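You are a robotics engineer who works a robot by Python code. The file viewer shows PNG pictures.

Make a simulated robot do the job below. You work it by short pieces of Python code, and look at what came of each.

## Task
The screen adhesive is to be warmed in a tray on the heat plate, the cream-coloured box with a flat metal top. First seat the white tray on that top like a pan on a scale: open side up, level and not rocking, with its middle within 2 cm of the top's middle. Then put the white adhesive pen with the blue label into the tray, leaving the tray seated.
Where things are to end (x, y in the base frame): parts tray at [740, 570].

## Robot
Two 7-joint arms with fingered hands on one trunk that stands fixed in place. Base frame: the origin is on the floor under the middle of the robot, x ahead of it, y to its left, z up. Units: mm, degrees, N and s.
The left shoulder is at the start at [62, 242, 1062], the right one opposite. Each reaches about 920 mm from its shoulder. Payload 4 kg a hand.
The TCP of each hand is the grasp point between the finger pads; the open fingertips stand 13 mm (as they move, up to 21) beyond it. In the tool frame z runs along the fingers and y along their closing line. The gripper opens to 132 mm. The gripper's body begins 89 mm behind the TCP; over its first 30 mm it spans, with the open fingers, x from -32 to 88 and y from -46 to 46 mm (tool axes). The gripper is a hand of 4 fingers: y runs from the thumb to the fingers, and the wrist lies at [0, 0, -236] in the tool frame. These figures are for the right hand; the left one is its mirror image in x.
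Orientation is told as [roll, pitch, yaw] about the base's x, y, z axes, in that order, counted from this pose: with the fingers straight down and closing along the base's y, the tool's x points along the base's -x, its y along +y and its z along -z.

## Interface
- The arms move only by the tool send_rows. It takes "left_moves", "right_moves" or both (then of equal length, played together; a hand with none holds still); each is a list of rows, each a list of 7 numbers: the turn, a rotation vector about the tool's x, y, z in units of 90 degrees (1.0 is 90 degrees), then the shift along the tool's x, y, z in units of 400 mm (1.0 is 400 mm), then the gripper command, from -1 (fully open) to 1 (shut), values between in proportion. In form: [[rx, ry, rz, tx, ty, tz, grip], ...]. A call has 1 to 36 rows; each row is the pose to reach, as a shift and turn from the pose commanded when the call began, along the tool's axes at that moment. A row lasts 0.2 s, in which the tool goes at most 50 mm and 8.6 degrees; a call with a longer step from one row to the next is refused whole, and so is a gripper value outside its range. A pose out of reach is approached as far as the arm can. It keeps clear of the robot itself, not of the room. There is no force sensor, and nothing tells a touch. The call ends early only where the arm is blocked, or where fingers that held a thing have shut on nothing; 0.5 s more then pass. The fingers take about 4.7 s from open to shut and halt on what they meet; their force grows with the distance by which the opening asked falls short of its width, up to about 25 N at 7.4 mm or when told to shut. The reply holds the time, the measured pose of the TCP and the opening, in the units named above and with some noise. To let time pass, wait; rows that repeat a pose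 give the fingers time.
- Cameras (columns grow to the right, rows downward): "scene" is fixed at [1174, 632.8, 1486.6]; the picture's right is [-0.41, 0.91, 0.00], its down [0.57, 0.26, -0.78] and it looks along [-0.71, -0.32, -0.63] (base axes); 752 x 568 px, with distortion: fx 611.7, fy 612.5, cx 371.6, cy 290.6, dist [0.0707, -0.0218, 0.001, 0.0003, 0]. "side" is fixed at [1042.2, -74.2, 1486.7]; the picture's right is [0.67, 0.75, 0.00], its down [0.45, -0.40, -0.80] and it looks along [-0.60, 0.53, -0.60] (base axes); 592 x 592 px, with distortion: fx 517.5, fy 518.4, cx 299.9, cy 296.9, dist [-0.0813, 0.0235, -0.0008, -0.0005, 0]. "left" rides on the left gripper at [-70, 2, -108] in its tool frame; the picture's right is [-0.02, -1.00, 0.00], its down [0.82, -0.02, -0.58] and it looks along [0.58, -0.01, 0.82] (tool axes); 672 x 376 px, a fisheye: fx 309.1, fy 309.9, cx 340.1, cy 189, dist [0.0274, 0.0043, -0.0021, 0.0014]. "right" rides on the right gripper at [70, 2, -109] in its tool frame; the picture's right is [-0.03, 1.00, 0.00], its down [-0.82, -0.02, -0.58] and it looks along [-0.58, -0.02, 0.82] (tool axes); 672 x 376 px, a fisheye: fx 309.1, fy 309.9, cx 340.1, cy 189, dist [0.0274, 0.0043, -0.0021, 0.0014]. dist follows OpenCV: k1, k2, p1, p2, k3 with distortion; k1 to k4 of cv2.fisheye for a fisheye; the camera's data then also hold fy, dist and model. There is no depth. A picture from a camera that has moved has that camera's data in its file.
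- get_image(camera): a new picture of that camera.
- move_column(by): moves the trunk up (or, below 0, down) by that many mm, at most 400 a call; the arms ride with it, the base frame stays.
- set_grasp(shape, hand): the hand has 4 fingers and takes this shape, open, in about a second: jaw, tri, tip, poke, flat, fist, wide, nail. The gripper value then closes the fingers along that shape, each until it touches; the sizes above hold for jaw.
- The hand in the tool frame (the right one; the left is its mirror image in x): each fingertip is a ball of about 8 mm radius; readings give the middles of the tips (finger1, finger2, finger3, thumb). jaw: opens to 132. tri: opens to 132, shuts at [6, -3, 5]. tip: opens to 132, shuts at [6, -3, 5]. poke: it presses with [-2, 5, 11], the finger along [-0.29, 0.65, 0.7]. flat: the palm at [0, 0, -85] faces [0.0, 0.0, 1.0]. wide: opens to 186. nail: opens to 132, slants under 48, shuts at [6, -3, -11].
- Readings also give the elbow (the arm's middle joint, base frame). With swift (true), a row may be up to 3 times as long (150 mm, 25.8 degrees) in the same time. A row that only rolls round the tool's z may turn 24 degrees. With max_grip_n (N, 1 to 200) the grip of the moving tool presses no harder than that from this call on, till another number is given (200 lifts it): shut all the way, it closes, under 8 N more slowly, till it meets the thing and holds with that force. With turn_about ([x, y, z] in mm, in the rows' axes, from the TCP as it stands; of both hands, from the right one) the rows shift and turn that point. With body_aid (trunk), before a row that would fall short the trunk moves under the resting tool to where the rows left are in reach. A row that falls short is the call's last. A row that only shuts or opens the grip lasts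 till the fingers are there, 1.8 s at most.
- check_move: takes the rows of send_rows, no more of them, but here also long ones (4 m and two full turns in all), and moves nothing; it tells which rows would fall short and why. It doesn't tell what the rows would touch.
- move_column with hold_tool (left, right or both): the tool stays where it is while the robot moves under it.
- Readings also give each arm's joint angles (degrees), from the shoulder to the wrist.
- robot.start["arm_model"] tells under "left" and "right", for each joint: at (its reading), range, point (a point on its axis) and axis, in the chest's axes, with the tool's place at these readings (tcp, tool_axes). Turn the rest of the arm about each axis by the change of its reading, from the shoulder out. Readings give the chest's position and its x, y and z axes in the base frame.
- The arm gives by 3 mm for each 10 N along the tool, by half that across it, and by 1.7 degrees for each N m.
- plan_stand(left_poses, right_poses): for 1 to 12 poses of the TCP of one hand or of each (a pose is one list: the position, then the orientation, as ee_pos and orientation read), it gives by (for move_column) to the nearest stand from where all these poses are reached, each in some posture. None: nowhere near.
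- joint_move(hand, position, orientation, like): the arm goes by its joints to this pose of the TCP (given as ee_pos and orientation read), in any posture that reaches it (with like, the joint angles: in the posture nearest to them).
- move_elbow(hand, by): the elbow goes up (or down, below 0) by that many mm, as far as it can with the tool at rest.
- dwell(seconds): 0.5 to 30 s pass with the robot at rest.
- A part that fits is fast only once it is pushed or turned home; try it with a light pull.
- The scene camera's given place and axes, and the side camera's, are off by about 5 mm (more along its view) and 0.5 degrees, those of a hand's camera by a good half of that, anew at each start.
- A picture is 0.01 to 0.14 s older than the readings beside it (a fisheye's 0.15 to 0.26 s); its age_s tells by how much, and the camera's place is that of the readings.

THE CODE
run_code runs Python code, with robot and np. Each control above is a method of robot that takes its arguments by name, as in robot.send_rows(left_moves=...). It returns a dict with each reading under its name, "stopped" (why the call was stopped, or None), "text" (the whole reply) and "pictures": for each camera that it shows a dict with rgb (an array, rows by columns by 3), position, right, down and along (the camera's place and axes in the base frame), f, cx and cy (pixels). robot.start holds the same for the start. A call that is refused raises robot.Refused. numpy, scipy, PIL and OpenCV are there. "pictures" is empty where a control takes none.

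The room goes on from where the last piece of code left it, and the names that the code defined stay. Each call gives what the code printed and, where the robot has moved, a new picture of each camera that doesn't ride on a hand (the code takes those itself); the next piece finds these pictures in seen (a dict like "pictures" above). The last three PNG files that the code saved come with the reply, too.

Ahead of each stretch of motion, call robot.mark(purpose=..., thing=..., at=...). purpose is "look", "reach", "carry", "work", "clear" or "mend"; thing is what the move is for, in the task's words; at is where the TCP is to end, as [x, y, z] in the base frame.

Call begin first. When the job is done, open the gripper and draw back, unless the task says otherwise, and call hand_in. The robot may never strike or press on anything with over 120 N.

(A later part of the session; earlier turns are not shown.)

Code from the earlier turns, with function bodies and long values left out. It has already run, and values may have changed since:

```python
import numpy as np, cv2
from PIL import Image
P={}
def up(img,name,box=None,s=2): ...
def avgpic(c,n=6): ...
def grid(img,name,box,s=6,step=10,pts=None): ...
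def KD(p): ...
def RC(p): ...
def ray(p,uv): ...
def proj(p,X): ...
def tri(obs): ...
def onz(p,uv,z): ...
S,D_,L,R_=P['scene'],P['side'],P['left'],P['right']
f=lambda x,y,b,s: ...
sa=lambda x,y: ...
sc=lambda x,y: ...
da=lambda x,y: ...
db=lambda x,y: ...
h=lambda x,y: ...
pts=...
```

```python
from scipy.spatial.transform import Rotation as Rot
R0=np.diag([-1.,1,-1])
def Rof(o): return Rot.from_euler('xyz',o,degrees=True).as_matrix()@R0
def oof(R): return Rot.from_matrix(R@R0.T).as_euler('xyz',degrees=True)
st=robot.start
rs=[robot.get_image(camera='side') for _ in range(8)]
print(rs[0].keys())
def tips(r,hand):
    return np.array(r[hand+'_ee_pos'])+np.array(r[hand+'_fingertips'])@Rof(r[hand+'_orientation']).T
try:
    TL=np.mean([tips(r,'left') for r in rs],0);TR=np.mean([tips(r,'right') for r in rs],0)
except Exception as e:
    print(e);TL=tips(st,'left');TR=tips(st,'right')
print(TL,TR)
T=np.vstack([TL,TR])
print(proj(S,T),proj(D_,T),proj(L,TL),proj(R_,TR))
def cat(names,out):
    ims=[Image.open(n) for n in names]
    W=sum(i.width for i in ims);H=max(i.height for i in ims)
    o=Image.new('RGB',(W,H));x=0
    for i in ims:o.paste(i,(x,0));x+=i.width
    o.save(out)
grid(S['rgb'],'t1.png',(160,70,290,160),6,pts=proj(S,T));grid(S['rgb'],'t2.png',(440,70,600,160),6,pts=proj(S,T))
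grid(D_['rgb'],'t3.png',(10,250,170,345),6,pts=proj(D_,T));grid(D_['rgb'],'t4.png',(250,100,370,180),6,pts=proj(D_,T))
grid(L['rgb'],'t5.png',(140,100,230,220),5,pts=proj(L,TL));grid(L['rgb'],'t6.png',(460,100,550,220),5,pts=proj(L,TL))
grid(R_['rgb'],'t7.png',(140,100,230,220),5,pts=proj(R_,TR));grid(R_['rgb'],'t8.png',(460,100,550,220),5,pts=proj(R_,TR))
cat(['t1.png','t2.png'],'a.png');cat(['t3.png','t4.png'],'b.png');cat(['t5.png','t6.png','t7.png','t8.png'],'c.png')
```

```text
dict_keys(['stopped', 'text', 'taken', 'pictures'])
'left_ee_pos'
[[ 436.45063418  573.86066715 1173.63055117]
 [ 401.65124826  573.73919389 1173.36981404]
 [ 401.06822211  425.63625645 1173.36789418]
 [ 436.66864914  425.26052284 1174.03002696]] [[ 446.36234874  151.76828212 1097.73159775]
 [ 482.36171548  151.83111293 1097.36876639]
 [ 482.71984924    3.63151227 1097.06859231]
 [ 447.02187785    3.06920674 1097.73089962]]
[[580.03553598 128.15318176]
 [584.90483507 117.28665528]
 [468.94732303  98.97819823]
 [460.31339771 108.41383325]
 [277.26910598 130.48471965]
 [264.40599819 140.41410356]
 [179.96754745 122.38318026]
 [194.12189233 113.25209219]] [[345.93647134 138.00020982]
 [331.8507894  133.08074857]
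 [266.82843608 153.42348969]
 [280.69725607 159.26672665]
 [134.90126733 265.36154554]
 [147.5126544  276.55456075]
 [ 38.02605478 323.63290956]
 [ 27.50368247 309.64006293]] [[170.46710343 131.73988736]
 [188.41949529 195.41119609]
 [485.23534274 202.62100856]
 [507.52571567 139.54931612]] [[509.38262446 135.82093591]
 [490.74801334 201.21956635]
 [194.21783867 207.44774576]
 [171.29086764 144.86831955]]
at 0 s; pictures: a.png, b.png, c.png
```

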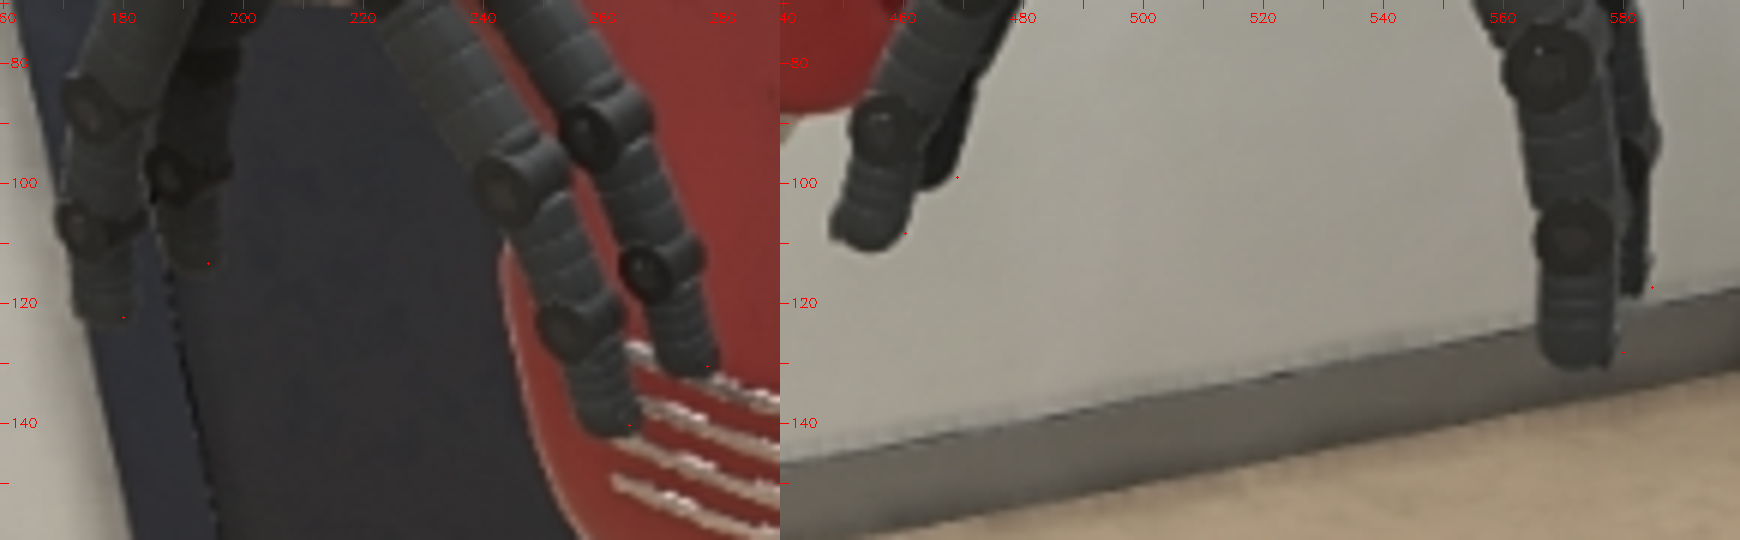

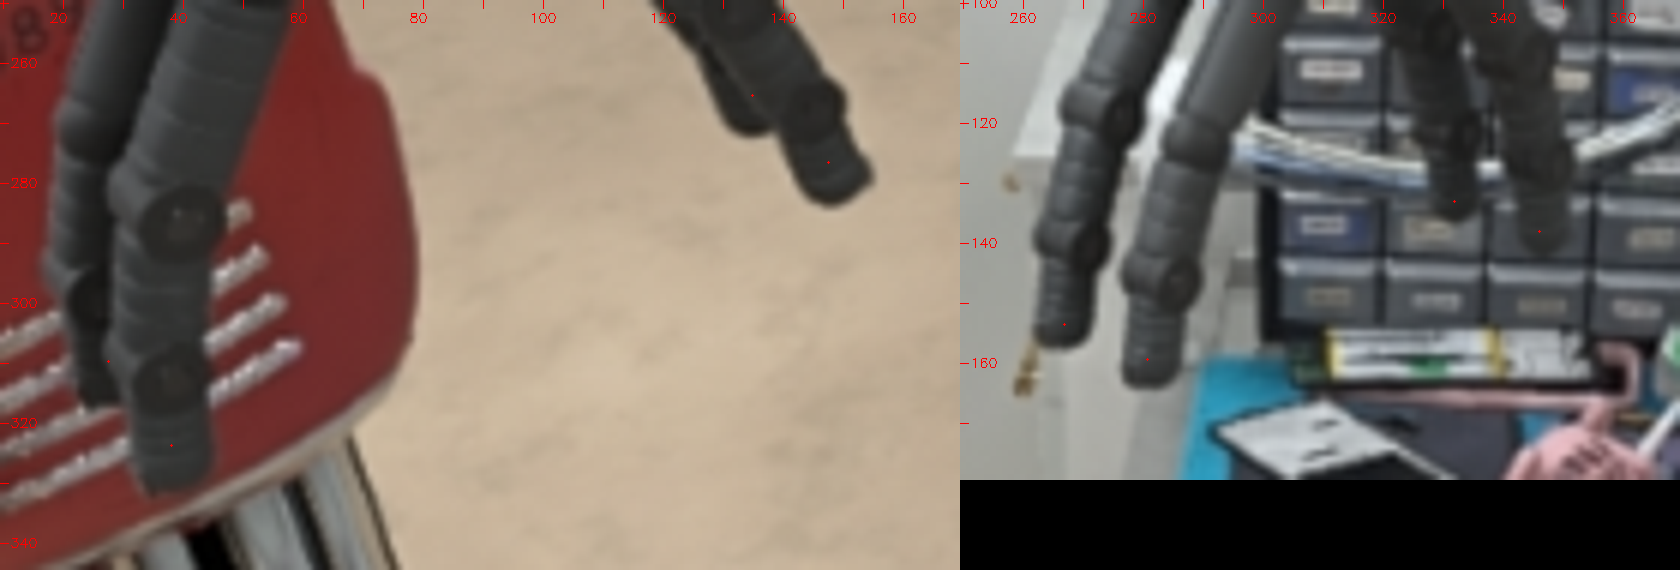

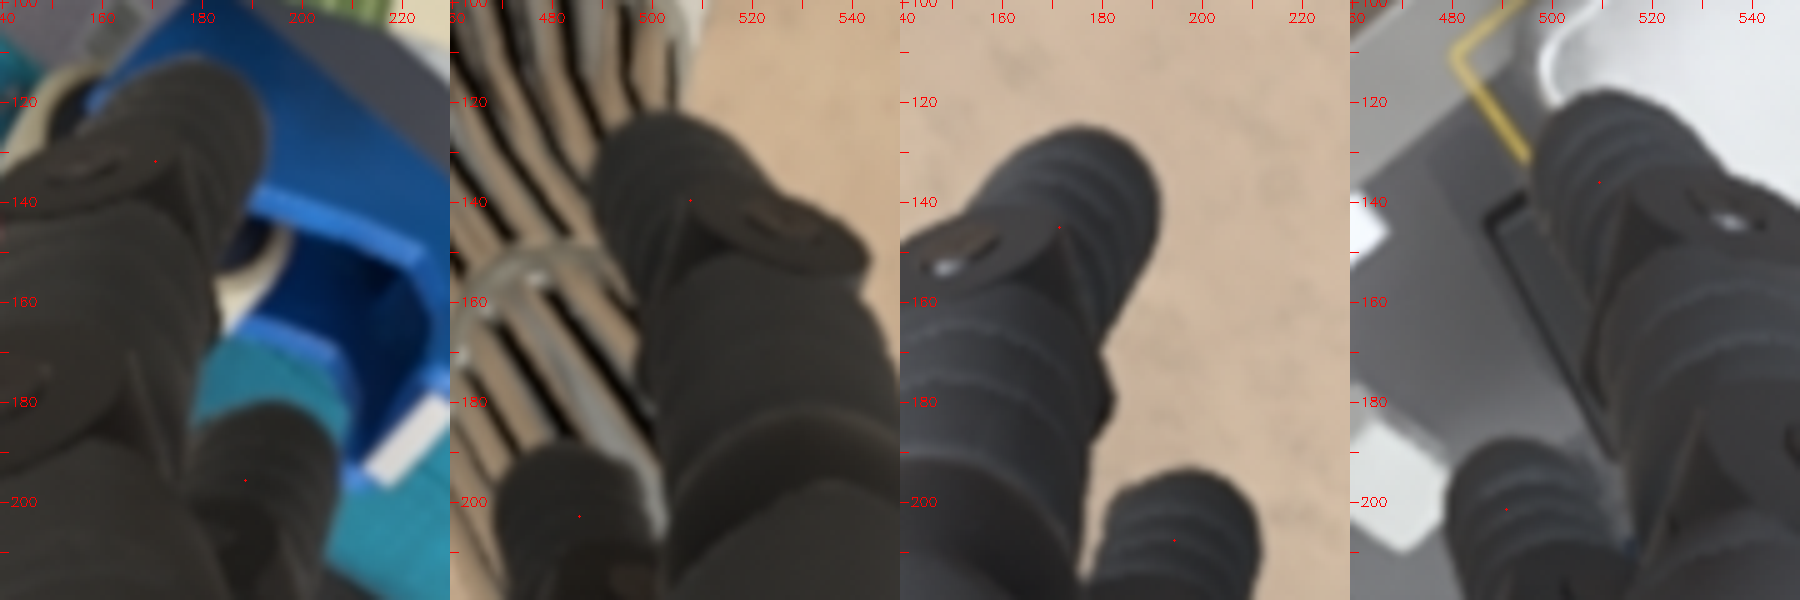

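```python
from scipy.optimize import least_squares
s5=lambda x,y:f(x,y,(350,360),5); r5=lambda x,y:f(x,y,(400,0),5); s8=lambda x,y:f(x,y,(210,310),8)
OB={
'plate1':[('scene',s5(101,331)),('side',db(457,668))],
'plate2':[('scene',s5(297,738)),('side',db(962,680))],
'plate3':[('scene',s5(1127,447)),('side',db(745,133))],
'plate4':[('scene',s5(858,101)),('side',db(335,122)),('right',r5(1236,1015))],
'crack':[('scene',sc(1207,714)),('side',da(702,411)),('right',r5(1087,601))],
'paper':[('scene',sc(1302,538)),('side',da(545,328)),('left',h(667,51)),('right',r5(1140,377))],
'yellow':[('scene',sc(138,443)),('side',da(86,826)),('right',r5(406,552))],
'pentip':[('scene',s8(246,264)),('side',da(228,1227)),('right',r5(137,1005))],
'tray1':[('scene',sc(207,372)),('side',da(106,730)),('right',r5(497,560))],
'tray2':[('scene',sc(385,718)),('side',da(545,745))],
'tray3':[('scene',sc(1208,497)),('side',da(560,326)),('left',h(696,23)),('right',r5(1132,465))],
'tray4':[('scene',sc(965,190)),('side',da(182,315)),('left',h(813,153)),('right',r5(1005,116))],
'paper2':[('scene',(608.5,468.5)),('side',(466,307.5)),('left',h(214,17))],
'tabcorner':[('scene',(138.5,338)),('side',(197.5,546.5)),('right',h(648,443))],
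}
KN=[('scene',TL[0],(572,125)),('scene',TL[3],(454.5,105.3)),('scene',TR[0],(273.8,127)),('scene',TR[1],(260.7,136.7)),('scene',TR[2],(176.7,118.3)),('scene',TR[3],(191.5,109.7)),
('side',TR[1],(148.3,277.5)),('side',TR[2],(38.2,324.5)),('side',TL[2],(266.7,152.8)),('side',TL[3],(281.2,159.5)),('side',TL[0],(346.3,137.5)),('side',TL[1],(331.7,132.3))]
del OB['paper2']
cams=['scene','side','left','right']
def adj(p,v):
    q=dict(p);M=Rot.from_rotvec(np.radians(v[3:])).as_matrix()
    q['position']=p['position']+RC(p).T@v[:3]
    C=M@RC(p);q['right'],q['down'],q['along']=C
    return q
names=list(OB)
X0=np.array([tri([(P[c],u) for c,u in OB[n]])[0] for n in names])
sig={'scene':[4,4,7,.4,.4,.4],'side':[4,4,7,.4,.4,.4],'left':[2,2,3,.25,.25,.25],'right':[2,2,3,.25,.25,.25]}
def res(x):
    Q={c:adj(P[c],x[6*i:6*i+6]) for i,c in enumerate(cams)};X=x[24:].reshape(-1,3);r=[]
    for i,c in enumerate(cams): r+=list(x[6*i:6*i+6]/sig[c])
    for n,Xi in zip(names,X):
        for c,u in OB[n]: r+=list((proj(Q[c],Xi)[0]-u)/(1.0 if 'tray' in n or 'tab' in n else .5))
    for c,Xi,u in KN: r+=list((proj(Q[c],Xi)[0]-u)/1.2)
    z=X[:4,2]; r+=list((z-z.mean())/.5)
    r.append((X[names.index('paper'),2]-X[names.index('yellow'),2])/.7)
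    return np.array(r)
sol=least_squares(res,np.r_[np.zeros(24),X0.ravel()])
print(sol.x[:24].reshape(4,6).round(2),sol.cost)
Q={c:adj(P[c],sol.x[6*i:6*i+6]) for i,c in enumerate(cams)}
CAL={c:sol.x[6*i:6*i+6] for i,c in enumerate(cams)}
X=dict(zip(names,sol.x[24:].reshape(-1,3)))
cov=np.linalg.inv(sol.jac.T@sol.jac);sd=np.sqrt(np.diag(cov))[24:].reshape(-1,3)
for n,s in zip(names,sd):print(n,X[n].round(1),s.round(1),[(c,(proj(Q[c],X[n])[0]-u).round(1)) for c,u in OB[n]])
print(np.mean([X['plate%d'%i] for i in (1,2,3,4)],0),np.mean([X['tray%d'%i] for i in (1,2,3,4)],0))
```

```text
[[ 1.62  2.97 -9.58  0.29 -0.29 -0.07]
 [-1.66  1.27  3.8  -0.14 -0.   -0.24]
 [-0.21  0.41 -1.33  0.03 -0.    0.02]
 [-1.76 -0.28  1.02  0.07 -0.08  0.08]] 10.169284607234772
plate1 [773.6 455.9 927.3] [1.3 1.2 1.4] [('scene', array([ 0.1, -0.2])), ('side', array([0.1, 0.2]))]
plate2 [850.4 533.5 927.4] [1.4 1.3 1.5] [('scene', array([0.1, 0.1])), ('side', array([-0.1,  0.2]))]
plate3 [709.3 673.7 927.1] [1.6 1.4 1.5] [('scene', array([-0.1, -0.1])), ('side', array([ 0.2, -0.2]))]
plate4 [633.9 597.  927.3] [1.4 1.2 1.4] [('scene', array([-0.3,  0.4])), ('side', array([-0.2, -0.1])), ('right', array([ 0.6, -0. ]))]
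crack [520.3 508.7 858. ] [1.5 1.1 1.5] [('scene', array([0.1, 0. ])), ('side', array([-0.2,  0. ])), ('right', array([-0. ,  0.1]))]
paper [448.  509.8 850.3] [1.5 1.1 1.4] [('scene', array([-0. , -0.3])), ('side', array([ 0.3, -0.1])), ('left', array([-0.1,  0.1])), ('right', array([-0.3,  0.1]))]
yellow [526.9 256.8 850.5] [1.3 0.9 1.3] [('scene', array([0.3, 0.2])), ('side', array([-0.2, -0.2])), ('right', array([-0.3,  0.1]))]
pentip [663.8 197.8 860.3] [1.2 1.  1.4] [('scene', array([-0.2, -0. ])), ('side', array([ 0.3, -0.2])), ('right', array([-0.2, -0.2]))]
tray1 [519.6 271.8 872.1] [1.5 1.2 1.8] [('scene', array([ 0.3, -0.2])), ('side', array([ 0.2, -0. ])), ('right', array([-0.3,  0.1]))]
tray2 [606.5 357.1 873.3] [2.2 1.4 2.4] [('scene', array([ 0.1, -0.2])), ('side', array([0.1, 0.2]))]
tray3 [469.9 491.8 872.7] [1.6 1.3 1.8] [('scene', array([-0.2,  0.1])), ('side', array([-0.9, -0.1])), ('left', array([-0.4, -0.7])), ('right', array([ 0.3, -0.3]))]
tray4 [384.5 406.8 871.3] [1.7 1.3 1.8] [('scene', array([0.2, 0.4])), ('side', array([0.6, 0.3])), ('left', array([0.7, 0.5])), ('right', array([ 0.3, -0.1]))]
tabcorner [708.   46.  849.3] [1.6 1.3 1.9] [('scene', array([-0.4,  0.1])), ('side', array([-0.4, -0. ])), ('right', array([ 0.6, -0.1]))]
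[741.78055607 565.00546059 927.27313494] [495.11920189 381.8663512  872.3506548 ]
at 0 s; pictures: none, as the robot has not moved
```

```python
for yaw in (-45,135):
    for hand in ('left','right'):
        for nm,ps in (('pick',[[495,382,868,0,0,yaw]]),('place',[[742,566,945,0,0,yaw],[742,566,1000,0,0,yaw]]),('all',[[495,382,868,0,0,yaw],[495,382,990,0,0,yaw],[742,566,945,0,0,yaw],[742,566,1000,0,0,yaw]])):
            try:
                r=robot.plan_stand(**{hand+'_poses':ps}); print(yaw,hand,nm,r['text'])
            except Exception as e: print(yaw,hand,nm,'ERR',e)
# top-down orthophotos in table axes
c0=np.array([495,382.]);eu=np.array([1,1])/2**.5;ev=np.array([-1,1])/2**.5
def ortho(p,z,c=c0,U=(-110,130),V=(-140,140),s=3,name=None):
    u=np.arange(U[0],U[1],1/s);v=np.arange(V[1],V[0],-1/s)
    uu,vv=np.meshgrid(u,v);W=c+uu[...,None]*eu+vv[...,None]*ev
    W=np.dstack([W,np.full(uu.shape,z)])
    m=proj(p,W.reshape(-1,3)).reshape(*uu.shape,2).astype(np.float32)
    a=cv2.remap(p['rgb'],m[...,0],m[...,1],cv2.INTER_CUBIC)
    for t in range(-400,400,10):
        if U[0]<=t<U[1]:
            x=int((t-U[0])*s);cv2.line(a,(x,0),(x,8),(255,0,0),1)
            if t%20==0:cv2.putText(a,str(t),(x-10,20),0,.35,(255,0,0),1)
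        if V[0]<=t<V[1]:
            y=int((V[1]-t)*s);cv2.line(a,(0,y),(8,y),(255,0,0),1)
            if t%20==0:cv2.putText(a,str(t),(10,y+4),0,.35,(255,0,0),1)
    if name:Image.fromarray(a).save(name)
    return a
ortho(Q['scene'],872.4,name='t1.png');ortho(Q['side'],872.4,name='t2.png');cat(['t1.png','t2.png'],'a.png')
ortho(Q['scene'],855,name='t1.png');ortho(Q['side'],855,name='t2.png');cat(['t1.png','t2.png'],'b.png')
ortho(Q['left'],872.4,name='t1.png');ortho(Q['right'],872.4,name='t2.png');cat(['t1.png','t2.png'],'c.png')
```

```text
-45 left pick by: 0.0
-45 left place by: None
-45 left all by: None
-45 right pick by: None
-45 right place by: None
-45 right all by: None
135 left pick by: 0.0
135 left place by: None
135 left all by: None
135 right pick by: None
135 right place by: None
135 right all by: None
at 0 s; pictures: scene, side, t1.png, t2.png, c.png
```

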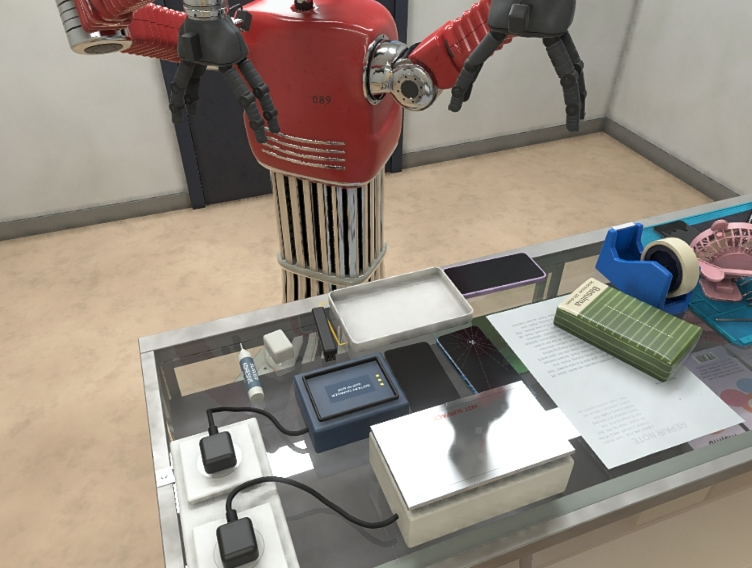

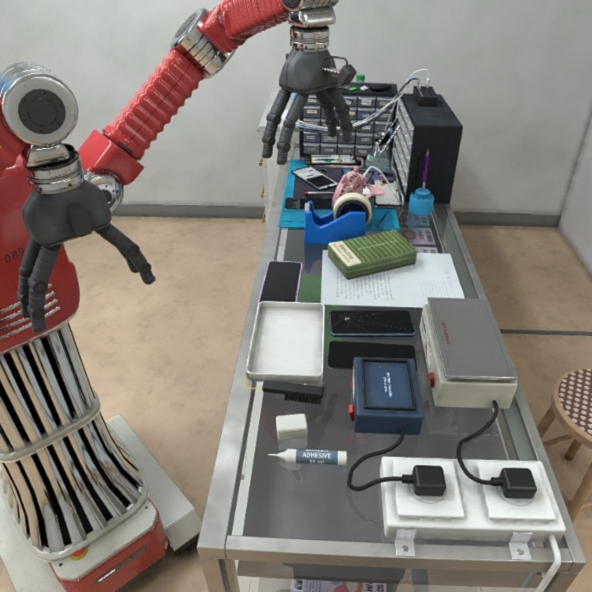

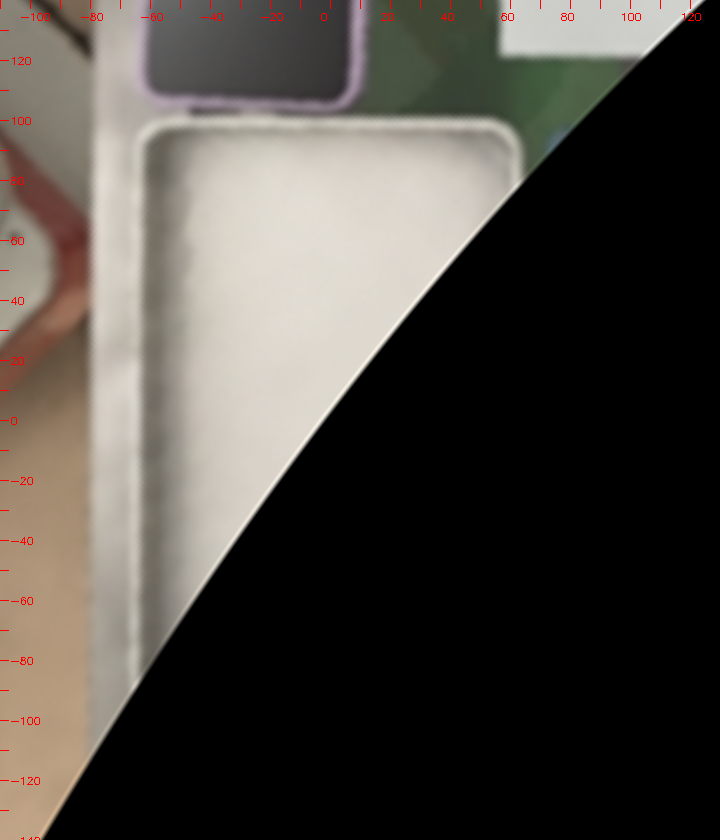

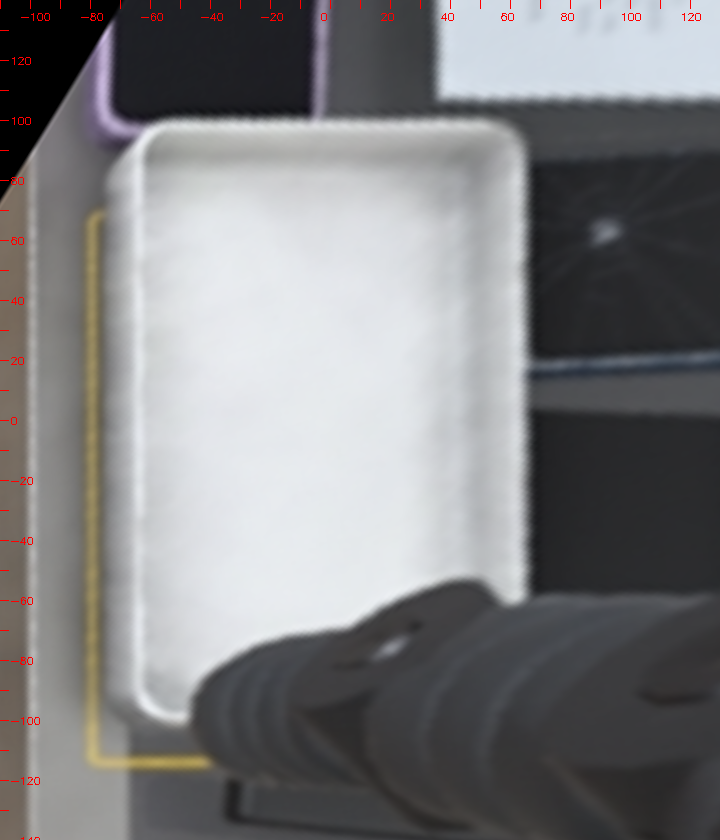

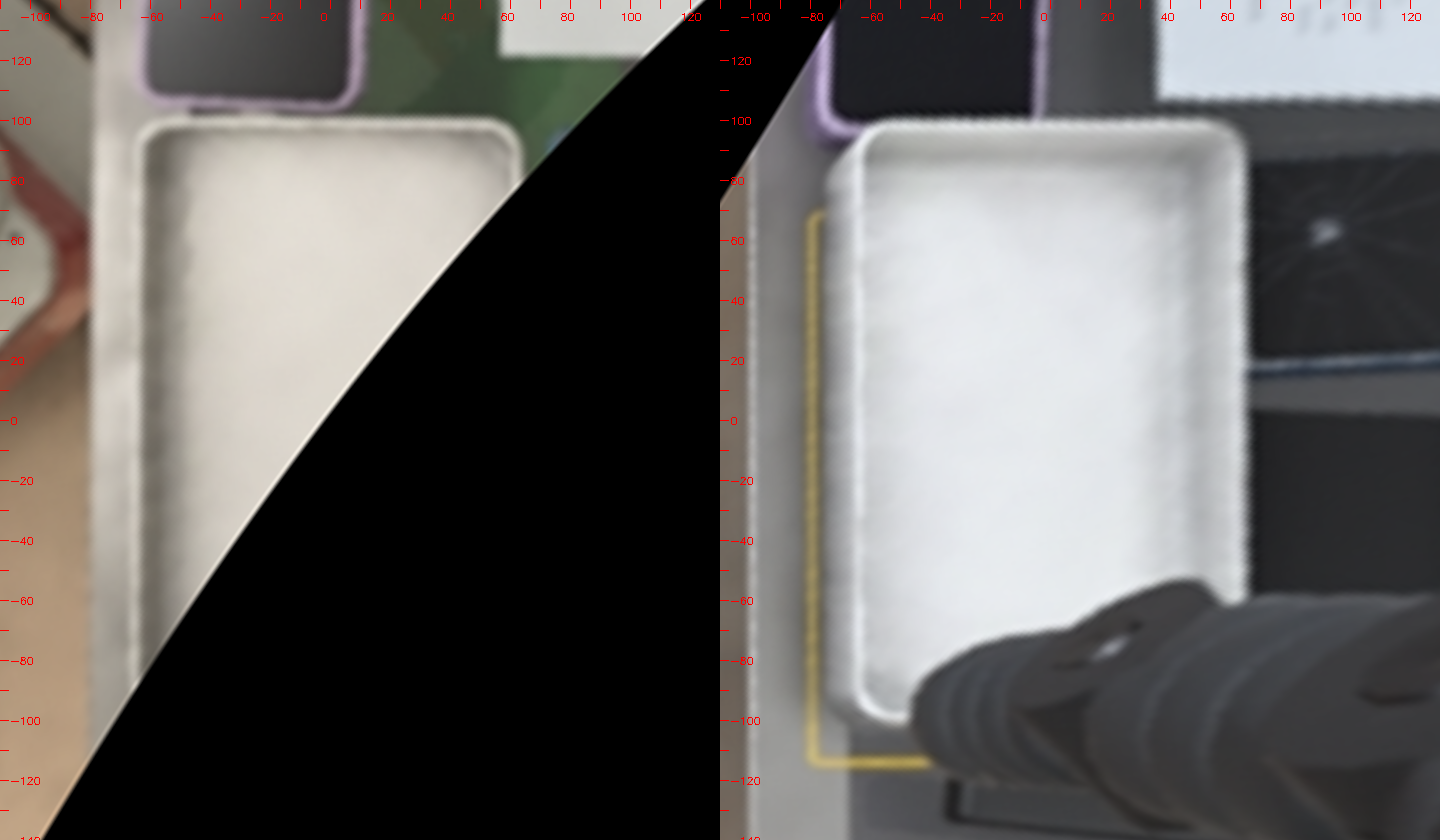

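View /workdir/runs/start0/a.png

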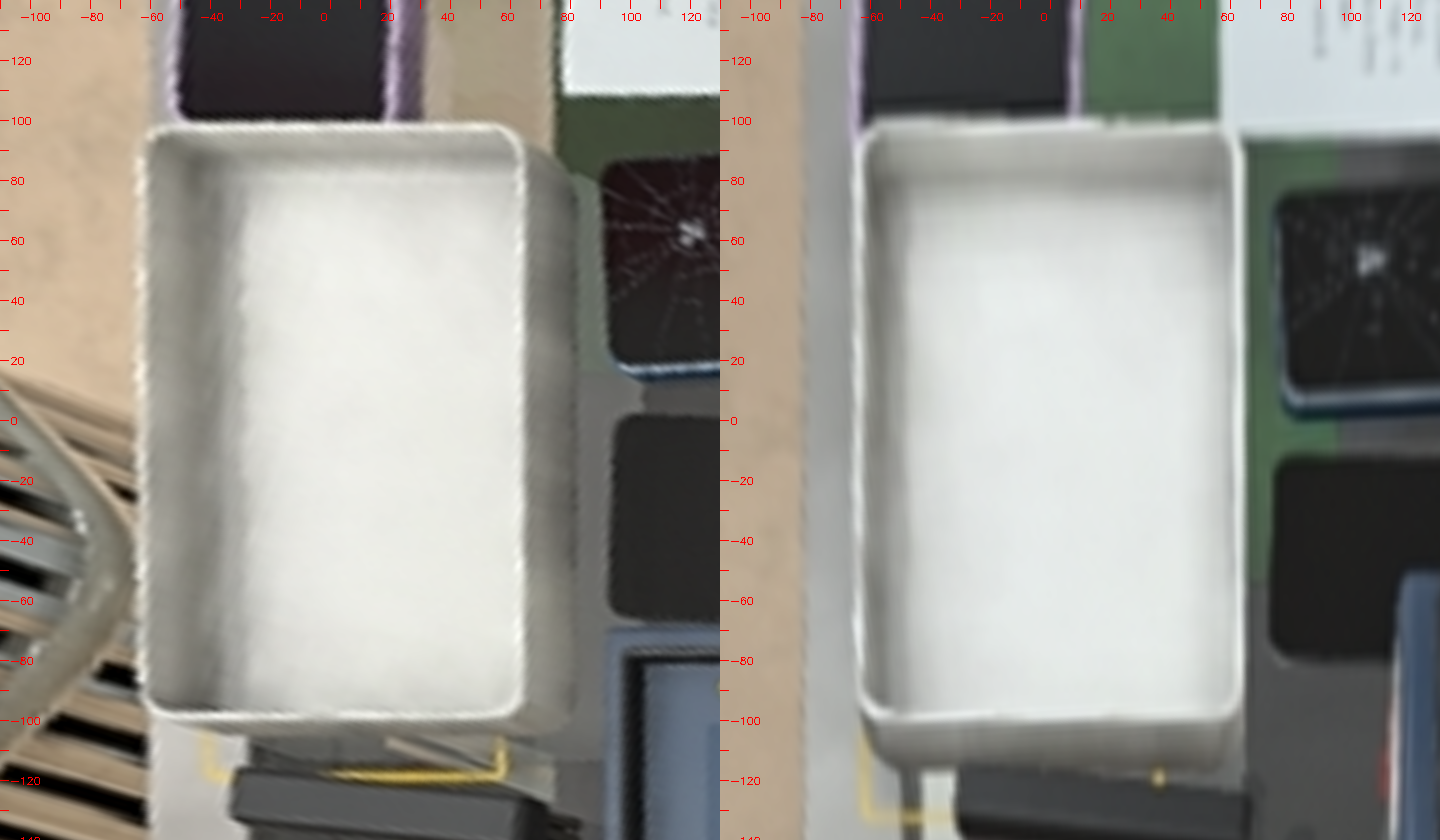

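View /workdir/runs/start0/b.png

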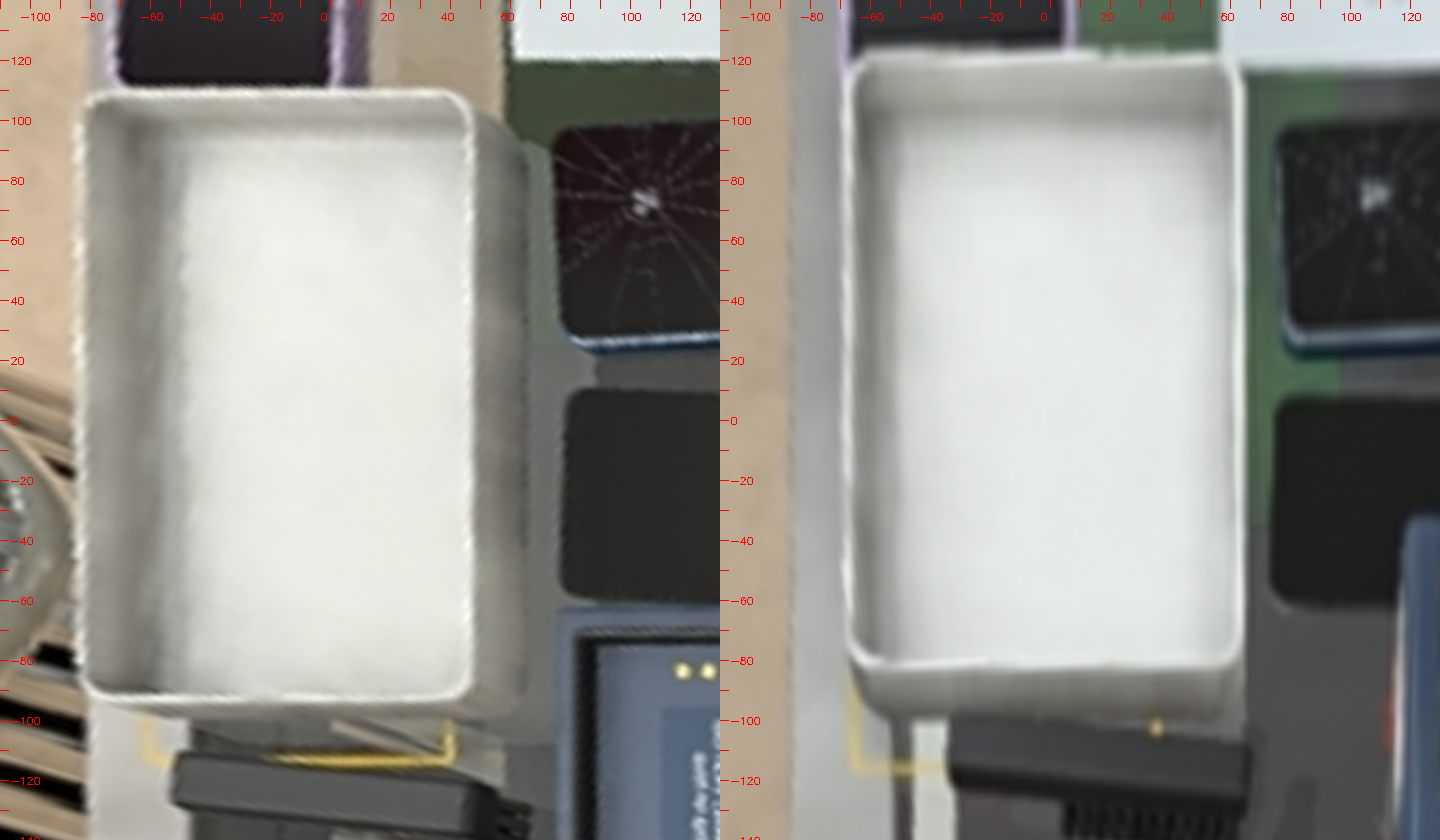

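```python
EU=np.r_[eu,0];EV=np.r_[ev,0];EZ=np.array([0,0,1.])
def lean(yaw,tilt,az):
    # fingers lean outward toward azimuth az by tilt
    d=np.array([np.cos(np.radians(az)),np.sin(np.radians(az)),0])
    ax=np.cross(-EZ,d)
    return Rot.from_rotvec(ax*np.radians(tilt)).as_matrix()@Rof([0,0,yaw])
def ps(poses,hand='left'):
    return robot.plan_stand(**{hand+'_poses':[[float(v) for v in list(p)+list(oof(R))] for p,R in poses]})['text']
PC=np.array([741.8,565.5,927.3])
for t in (0,5,10,15,20,25,30):
    print(t,'centre',ps([(PC+[0,0,15],lean(-45,t,45))]),'az25',ps([(PC+[0,0,15],lean(-45,t,25))]),'rim',ps([(PC-64*EU+[0,0,15],lean(-45,t,45))]))
for d in (0,10,20,30,40,50,60,70,80,90): print(d,ps([(PC-d*EU+[0,0,15],lean(-45,0,45))]))
for hand in('left','right'):
    for t in (0,5,10,20): print(hand,t,ps([([708,245,860],lean(45,t,45))],hand),ps([([708,245,860],lean(-135,t,45))],hand))
```

```text
0 centre by: None az25 by: None rim by: None
5 centre by: None az25 by: None rim by: None
10 centre by: None az25 by: None rim by: None
15 centre by: None az25 by: None rim by: 0.0
20 centre by: None az25 by: None rim by: 0.0
25 centre by: None az25 by: None rim by: 0.0
30 centre by: 0.0 az25 by: 0.0 rim by: 0.0
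0 by: None
10 by: None
20 by: None
30 by: None
40 by: None
50 by: None
60 by: None
70 by: None
80 by: None
90 by: None
left 0 by: -100.0 by: -100.0
left 5 by: -100.0 by: -100.0
left 10 by: -100.0 by: -100.0
left 20 by: -100.0 by: -100.0
right 0 by: None by: None
right 5 by: None by: None
right 10 by: None by: None
right 20 by: None by: None
at 0 s; pictures: scene, side
```

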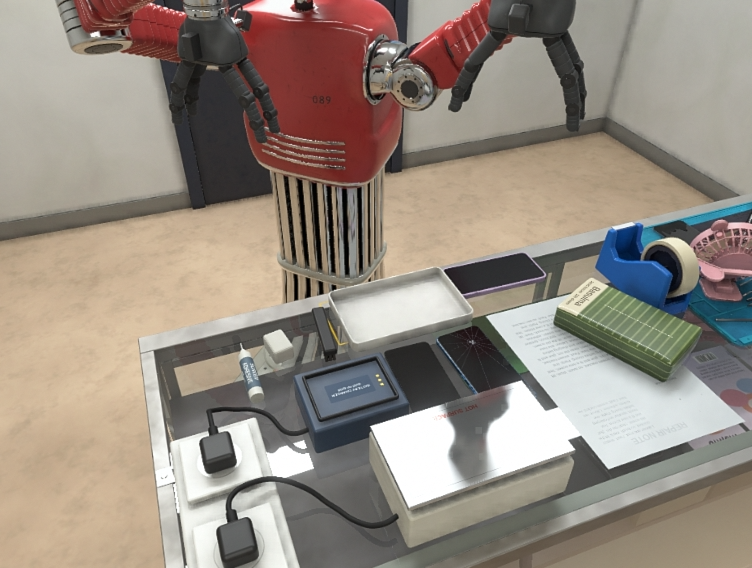

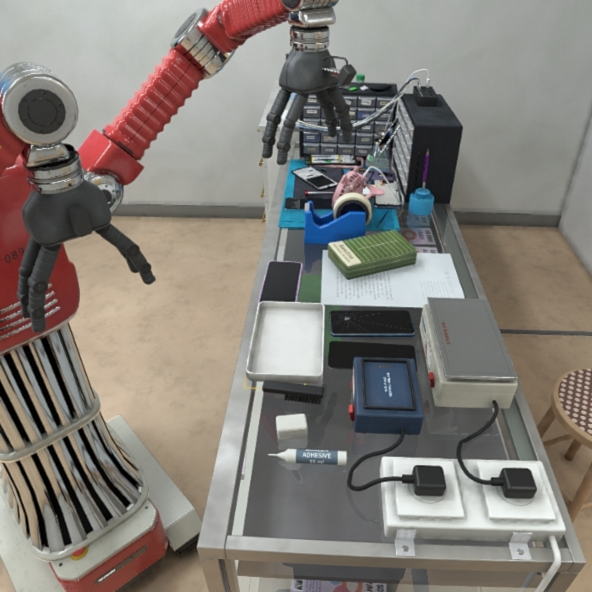

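```python
cmd={'p':np.array([419.2,499.8,1178.8]),'R':Rof([0,0,0]),'g':-1}
def row(p,R,g,base=None):
    b=base or cmd
    return [float(v) for v in list(Rot.from_matrix(b['R'].T@R).as_rotvec()/(np.pi/2))+list(b['R'].T@(np.array(p,float)-b['p'])/400)+[g]]
def chk(poses):
    try: return robot.check_move(left_moves=[row(p,R,cmd['g']) for p,R in poses])['text']
    except Exception as e: return 'ERR '+str(e)
TC=np.array([495,382,850.])
for v in (0,30,55):
  for t in (0,3,6,9,12):
    g=-64*EU+v*EV+17*EZ
    print(v,t,chk([(TC+g+60*EZ,lean(-45,0,45)),(TC+g,lean(-45,0,45)),(TC+g+105*EZ,lean(-45,0,45)),(PC+g+15*EZ,lean(-45,t,45)),(PC+g,lean(-45,t,45))]))
```

```text
0 0 left hand would fall short: row 4, 5 (row 4: joint 2 at its end (1 is at the shoulder); short by 29.0 mm and 0.0 degrees; no clear posture reaches the last pose from here; it does with the tool turned by [21.0, -21.0, 0.0] degrees about the base axes; with body_aid the robot looks for a place from which the rows are in reach)
left fingertips at the last pose, as now bent (base frame): [[760.0, 560.0, 941.0], [735.0, 585.0, 941.0], [630.0, 481.0, 941.0], [656.0, 455.0, 941.0]]
0 3 left hand would fall short: row 4, 5 (row 4: joint 2 at its end (1 is at the shoulder); short by 18.0 mm and 0.0 degrees; no clear posture reaches the last pose from here; it does with the tool turned by [11.0, -11.0, 0.0] degrees about the base axes; with body_aid the robot looks for a place from which the rows are in reach)
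left fingertips at the last pose, as now bent (base frame): [[760.0, 560.0, 945.0], [735.0, 586.0, 945.0], [631.0, 481.0, 937.0], [656.0, 456.0, 937.0]]
0 6 every row is in reach
left fingertips at the last pose, as now bent (base frame): [[760.0, 560.0, 949.0], [735.0, 586.0, 949.0], [631.0, 481.0, 933.0], [656.0, 456.0, 933.0]]
0 9 every row is in reach
left fingertips at the last pose, as now bent (base frame): [[760.0, 560.0, 952.0], [735.0, 585.0, 952.0], [631.0, 482.0, 929.0], [657.0, 457.0, 929.0]]
0 12 every row is in reach
left fingertips at the last pose, as now bent (base frame): [[760.0, 560.0, 956.0], [734.0, 585.0, 956.0], [632.0, 483.0, 926.0], [658.0, 457.0, 926.0]]
30 0 left hand would fall short: row 4, 5 (row 4: joint 2 at its end (1 is at the shoulder); short by 16.0 mm and 0.0 degrees; no clear posture reaches the last pose from here; it does with the tool turned by [11.0, -11.0, 0.0] degrees about the base axes; with body_aid the robot looks for a place from which the rows are in reach)
left fingertips at the last pose, as now bent (base frame): [[739.0, 581.0, 941.0], [714.0, 607.0, 941.0], [609.0, 502.0, 941.0], [635.0, 477.0, 941.0]]
30 3 left hand would fall short: row 4 (row 4: joint 2 at its end (1 is at the shoulder); short by 4.0 mm and 0.0 degrees; another posture of the arm reaches the last pose; with body_aid the robot looks for a place from which the rows are in reach)
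left fingertips at the last pose, as now bent (base frame): [[739.0, 581.0, 945.0], [714.0, 607.0, 945.0], [609.0, 502.0, 937.0], [635.0, 477.0, 937.0]]
30 6 every row is in reach
left fingertips at the last pose, as now bent (base frame): [[739.0, 581.0, 949.0], [714.0, 607.0, 949.0], [610.0, 503.0, 933.0], [635.0, 477.0, 933.0]]
30 9 every row is in reach
left fingertips at the last pose, as now bent (base frame): [[739.0, 581.0, 952.0], [714.0, 607.0, 952.0], [610.0, 503.0, 929.0], [636.0, 478.0, 929.0]]
30 12 every row is in reach
left fingertips at the last pose, as now bent (base frame): [[739.0, 581.0, 956.0], [713.0, 606.0, 956.0], [611.0, 504.0, 926.0], [636.0, 478.0, 926.0]]
55 0 left hand would fall short: row 4 (row 4: joint 2 at its end (1 is at the shoulder); short by 6.0 mm and 0.0 degrees; another posture of the arm reaches the last pose; with body_aid the robot looks for a place from which the rows are in reach)
left fingertips at the last pose, as now bent (base frame): [[721.0, 599.0, 941.0], [696.0, 624.0, 941.0], [591.0, 520.0, 941.0], [617.0, 494.0, 941.0]]
55 3 every row is in reach
left fingertips at the last pose, as now bent (base frame): [[722.0, 599.0, 945.0], [696.0, 624.0, 945.0], [592.0, 520.0, 937.0], [617.0, 494.0, 937.0]]
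55 6 every row is in reach
left fingertips at the last pose, as now bent (base frame): [[722.0, 599.0, 949.0], [696.0, 624.0, 949.0], [592.0, 520.0, 933.0], [618.0, 495.0, 933.0]]
55 9 every row is in reach
left fingertips at the last pose, as now bent (base frame): [[721.0, 599.0, 952.0], [696.0, 624.0, 952.0], [593.0, 521.0, 929.0], [618.0, 495.0, 929.0]]
55 12 every row is in reach
left fingertips at the last pose, as now bent (base frame): [[721.0, 599.0, 956.0], [696.0, 624.0, 956.0], [593.0, 522.0, 926.0], [619.0, 496.0, 926.0]]
at 0 s; pictures: scene, side
```

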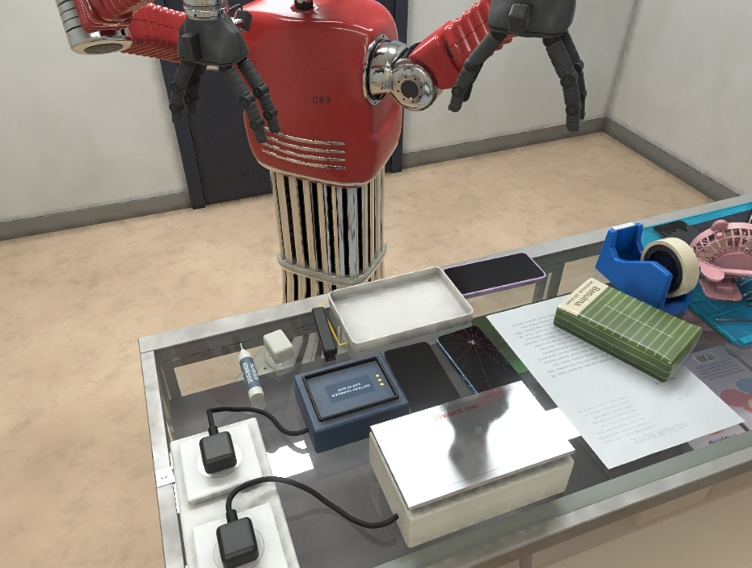

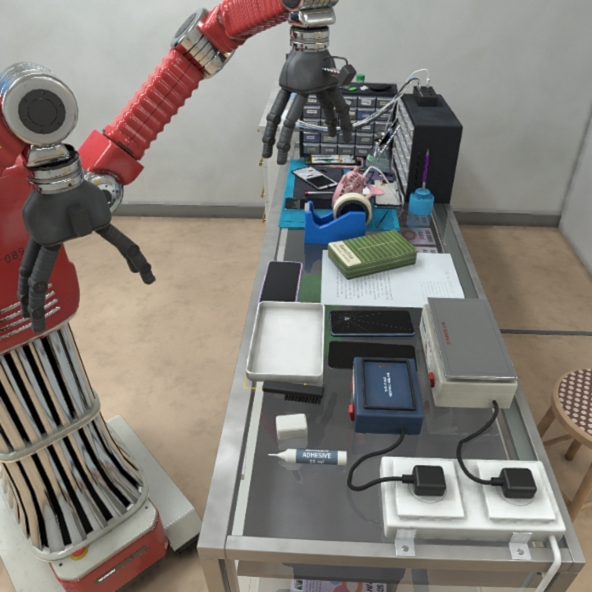

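```python
AM=st['arm_model']['left']
CH={'p':np.array(st['chest position']),'R':np.array(st['chest axes']).T}
def fk(q,ch=None,AM=AM):
    ch=ch or CH
    Rm=np.eye(3);t=np.zeros(3);pts=[]
    for i in range(7):
        a=np.array(AM['axis'][i]);a=a/np.linalg.norm(a);p=np.array(AM['point'][i])
        pts.append(Rm@p+t)
        M=Rot.from_rotvec(a*np.radians(q[i]-AM['at'][i])).as_matrix()
        t=Rm@(p-M@p)+t;Rm=Rm@M
    tcp=Rm@np.array(AM['tcp'])+t;Rt=Rm@np.array(AM['tool_axes']).T
    return ch['p']+ch['R']@tcp,ch['R']@Rt,np.array([ch['p']+ch['R']@p for p in pts])
print(fk(AM['at']))
rg=np.array(AM['range'])
def ik(p,R,q0,w=0.02):
    def r(q):
        a,b,_=fk(q);return np.r_[a-p,Rot.from_matrix(b@R.T).as_rotvec()*300,w*(q-q0)]
    s=least_squares(r,np.clip(q0,rg[:,0]+1,rg[:,1]-1),bounds=(rg[:,0],rg[:,1]))
    return s.x,np.linalg.norm(s.fun[:6])
rng=np.random.default_rng(0)
def sols(p,R,n=14):
    for i in range(n):
        q,e=ik(np.array(p,float),R,rng.uniform(rg[:,0],rg[:,1]))
        if e<1: print('  ',q.round(),fk(q)[2][3].round())
print('pre');sols(TC-64*EU+100*EZ,lean(-45,0,45))
print('place');sols(PC-64*EU+17*EZ,lean(-45,7,45))
print('pen');sols([708,245,865],lean(45,0,45))
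pc=np.array([705,240.])
ortho(Q['scene'],860.5,c=pc,U=(-80,110),V=(-70,90),s=3,name='t1.png');ortho(Q['side'],860.5,c=pc,U=(-80,110),V=(-70,90),s=3,name='t2.png');ortho(Q['right'],860.5,c=pc,U=(-80,110),V=(-70,90),s=3,name='t3.png')
cat(['t1.png','t2.png','t3.png'],'a.png')
import os
for n in range(1,9):
    if os.path.exists(f't{n}.png'):os.remove(f't{n}.png')
```

```text
(array([ 417.3459 ,  500.95785, 1181.86635]), array([[-1.00004521e+00, -1.00828000e-03,  1.97300000e-04],
       [-1.01100000e-03,  9.99999750e-01, -3.30500000e-05],
       [-1.97240000e-04, -1.00370000e-04, -1.00004545e+00]]), array([[  61.6074 ,  171.30766, 1063.08463],
       [  61.5786 ,  243.30766, 1063.07743],
       [  68.21226,  324.21266, 1131.29942],
       [ 112.82172,  505.6365 , 1296.59628],
       [ 207.70904,  520.7772 , 1347.94531],
       [ 417.25148,  500.96564, 1418.17494],
       [ 417.35067,  500.96386, 1363.21606]]))
pre
   [ 160.  -22.  144.  115. -139.  -58.   -5.] [ 250.  129. 1342.]
   [ 159.  -23.  143.  115. -138.  -59.   -7.] [ 253.  122. 1337.]
   [-37. 116.  59. 115. -71.  91. -89.] [ 202.  551. 1172.]
   [ 88.  63. -55. 115. -84. 115. -84.] [ 242.  548. 1046.]
   [  -7.  147.    8.  115.  -41.   58. -112.] [ 177.  432. 1341.]
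   [ -7. 147.   8. 115. 139. -58.  68.] [ 177.  432. 1340.]
   [ -9. 139.  15. 115. 131. -64.  75.] [ 177.  469. 1311.]
   [  88.   63.  -55.  115.   96. -115.   97.] [ 243.  548. 1045.]
place
   [  96.   24.   -7.   27.    6. -107.   23.] [ 386.  386. 1076.]
   [111.  35. -92.  26.  86. -94.  36.] [ 363.  421. 1121.]
   [  96.   23.    0.   27.   -2. -107.   22.] [ 389.  381. 1076.]
   [  98.   30.  -33.   27. -148.  105. -151.] [ 377.  404. 1083.]
pen
   [102.  23. -88.  47. -90.  94. -20.] [ 399.  352. 1080.]
   [  86.   16.  -42.   47.   48. -111.  153.] [ 404.  319. 1006.]
   [  82.   10.  -26.   47.   31. -115.  147.] [405. 294. 987.]
   [ 97.  22. -74.  47.  78. -99. 159.] [ 400.  349. 1055.]
   [105.  23. -96.  47. -83.  91. -21.] [ 398.  352. 1094.]
   [ 86. -16.  42.  47. 132. 110. -63.] [ 404.  168. 1006.]
   [104. -23.  94.  47.  85.  92. -70.] [ 399.  136. 1090.]
   [ 107.   22. -102.   47.  -78.   88.  -21.] [ 397.  350. 1104.]
at 0 s; pictures: a.png
```

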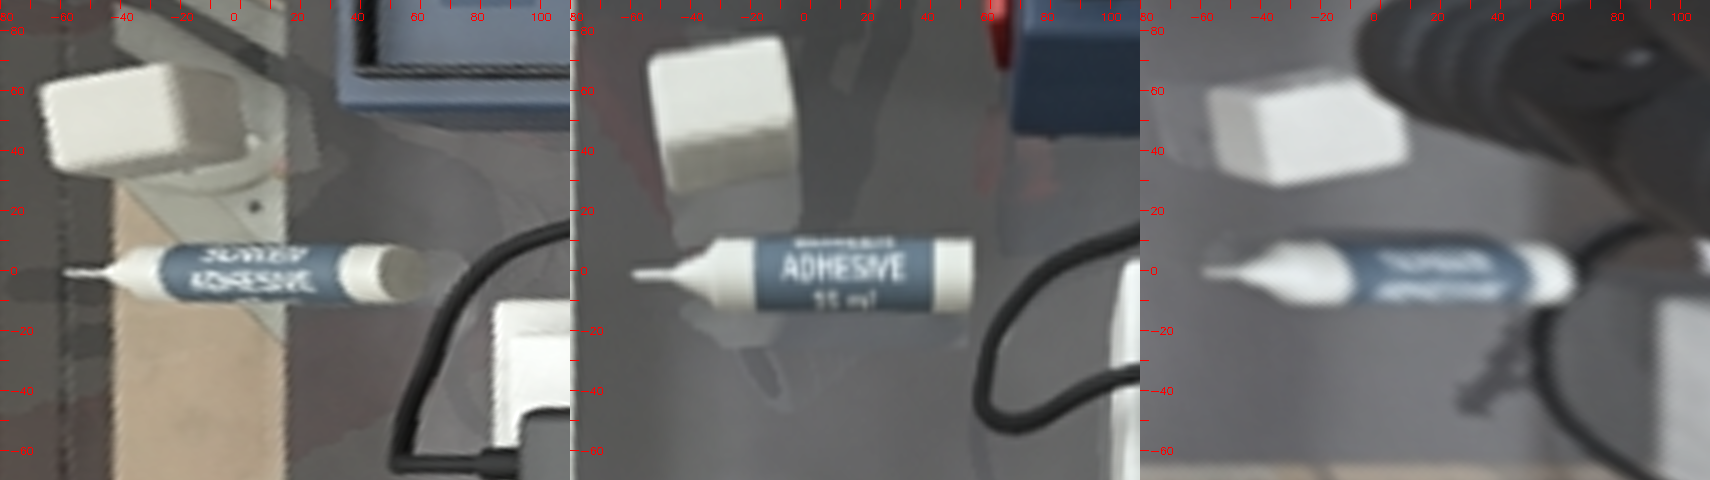

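```python
q0=np.array(AM['at'])
for zz in (130,200):
  for seed in ([125,68,-100,115,-75,100,-87],[145,62,-122,115,-70,90,-89],[105,66,-75,115,-80,108,-86]):
    pre=TC-64*EU+10*EV+zz*EZ
    q1,e=ik(pre,lean(-45,0,45),np.array(seed,float));print(zz,q1.round(),e,fk(q1)[2][3].round())
    for s in np.linspace(0,1,7):
        a,b,c=fk(q0+(q1-q0)*s);print('   ',a.round(),oof(b).round(),c[3].round())
```

```text
130 [128.  67. -98. 114. -72. 102. -87.] 0.000448608354468499 [ 207.  558. 1137.]
    [ 417.  501. 1182.] [-0. -0.  0.] [ 113.  506. 1297.]
    [ 355.  572. 1130.] [-6. -2.  7.] [  45.  550. 1242.]
    [ 336.  582. 1051.] [-14.  -2.   6.] [  22.  580. 1168.]
    [360. 540. 986.] [-20.  -2.  -3.] [  45.  596. 1103.]
    [400. 467. 957.] [-20.  -4. -16.] [ 100.  596. 1071.]
    [430. 393. 960.] [-13.  -4. -32.] [ 163.  583. 1084.]
    [443. 344. 980.] [  0.  -0. -45.] [ 207.  558. 1137.]
130 [ 147.   65. -122.  114.  -68.   94.  -90.] 0.00055261613280869 [ 191.  552. 1182.]
    [ 417.  501. 1182.] [-0. -0.  0.] [ 113.  506. 1297.]
    [ 351.  579. 1123.] [-8. -3.  8.] [  36.  552. 1236.]
    [ 339.  582. 1035.] [-18.  -3.   7.] [  16.  583. 1155.]
    [375. 524. 969.] [-25.  -5.  -3.] [  49.  597. 1090.]
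    [418. 438. 948.] [-24.  -7. -18.] [ 113.  594. 1072.]
    [441. 367. 957.] [-14.  -6. -34.] [ 171.  578. 1107.]
    [443. 344. 980.] [  0.  -0. -45.] [ 191.  552. 1182.]
130 [107.  67. -73. 114. -77. 111. -85.] 0.0004749139648242246 [ 225.  557. 1095.]
    [ 417.  501. 1182.] [-0. -0.  0.] [ 113.  506. 1297.]
    [ 361.  563. 1132.] [-5. -0.  5.] [  55.  549. 1244.]
    [ 339.  576. 1062.] [-12.   0.   4.] [  34.  579. 1175.]
    [ 354.  544. 1000.] [-16.   0.  -3.] [  52.  595. 1110.]
    [388. 483. 966.] [-17.  -1. -16.] [ 101.  596. 1069.]
    [422. 410. 962.] [-11.  -2. -30.] [ 165.  583. 1063.]
    [443. 344. 980.] [  0.  -0. -45.] [ 225.  557. 1095.]
200 [134.  64. -95. 107. -67. 110. -88.] 0.0018582539747027545 [ 216.  547. 1165.]
    [ 417.  501. 1182.] [-0. -0.  0.] [ 113.  506. 1297.]
    [ 352.  571. 1137.] [-8. -2.  7.] [  43.  551. 1238.]
    [ 334.  580. 1065.] [-18.  -3.   5.] [  23.  582. 1161.]
    [ 361.  537. 1011.] [-24.  -4.  -4.] [  53.  597. 1097.]
    [403. 465. 995.] [-23.  -6. -18.] [ 115.  594. 1072.]
    [ 433.  392. 1014.] [-15.  -6. -33.] [ 179.  577. 1097.]
    [ 443.  344. 1050.] [  0.  -0. -45.] [ 216.  547. 1165.]
200 [ 152.   61. -118.  107.  -62.  101.  -92.] 0.0018526698626235333 [ 192.  540. 1209.]
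    [ 417.  501. 1182.] [-0. -0.  0.] [ 113.  506. 1297.]
    [ 348.  577. 1130.] [-10.  -3.   8.] [  35.  554. 1233.]
    [ 338.  579. 1049.] [-22.  -4.   6.] [  18.  585. 1149.]
    [377. 521. 995.] [-28.  -7.  -5.] [  58.  597. 1087.]
    [422. 436. 988.] [-27.  -9. -20.] [ 126.  592. 1076.]
    [ 444.  366. 1012.] [-16.  -8. -36.] [ 182.  572. 1124.]
    [ 443.  344. 1050.] [  0.  -0. -45.] [ 192.  540. 1209.]
200 [122.  63. -80. 107. -70. 115. -86.] 0.005319318662782174 [ 231.  546. 1139.]
    [ 417.  501. 1182.] [-0. -0.  0.] [ 113.  506. 1297.]
    [ 354.  566. 1139.] [-7. -2.  6.] [  49.  551. 1240.]
    [ 334.  577. 1072.] [-16.  -2.   5.] [  29.  582. 1166.]
    [ 355.  541. 1019.] [-22.  -2.  -4.] [  56.  596. 1101.]
    [ 395.  475. 1000.] [-21.  -4. -17.] [ 114.  594. 1069.]
    [ 427.  403. 1014.] [-14.  -4. -32.] [ 181.  577. 1083.]
    [ 443.  344. 1050.] [  0.  -0. -45.] [ 231.  546. 1139.]
at 0 s; pictures: none, as the robot has not moved
```

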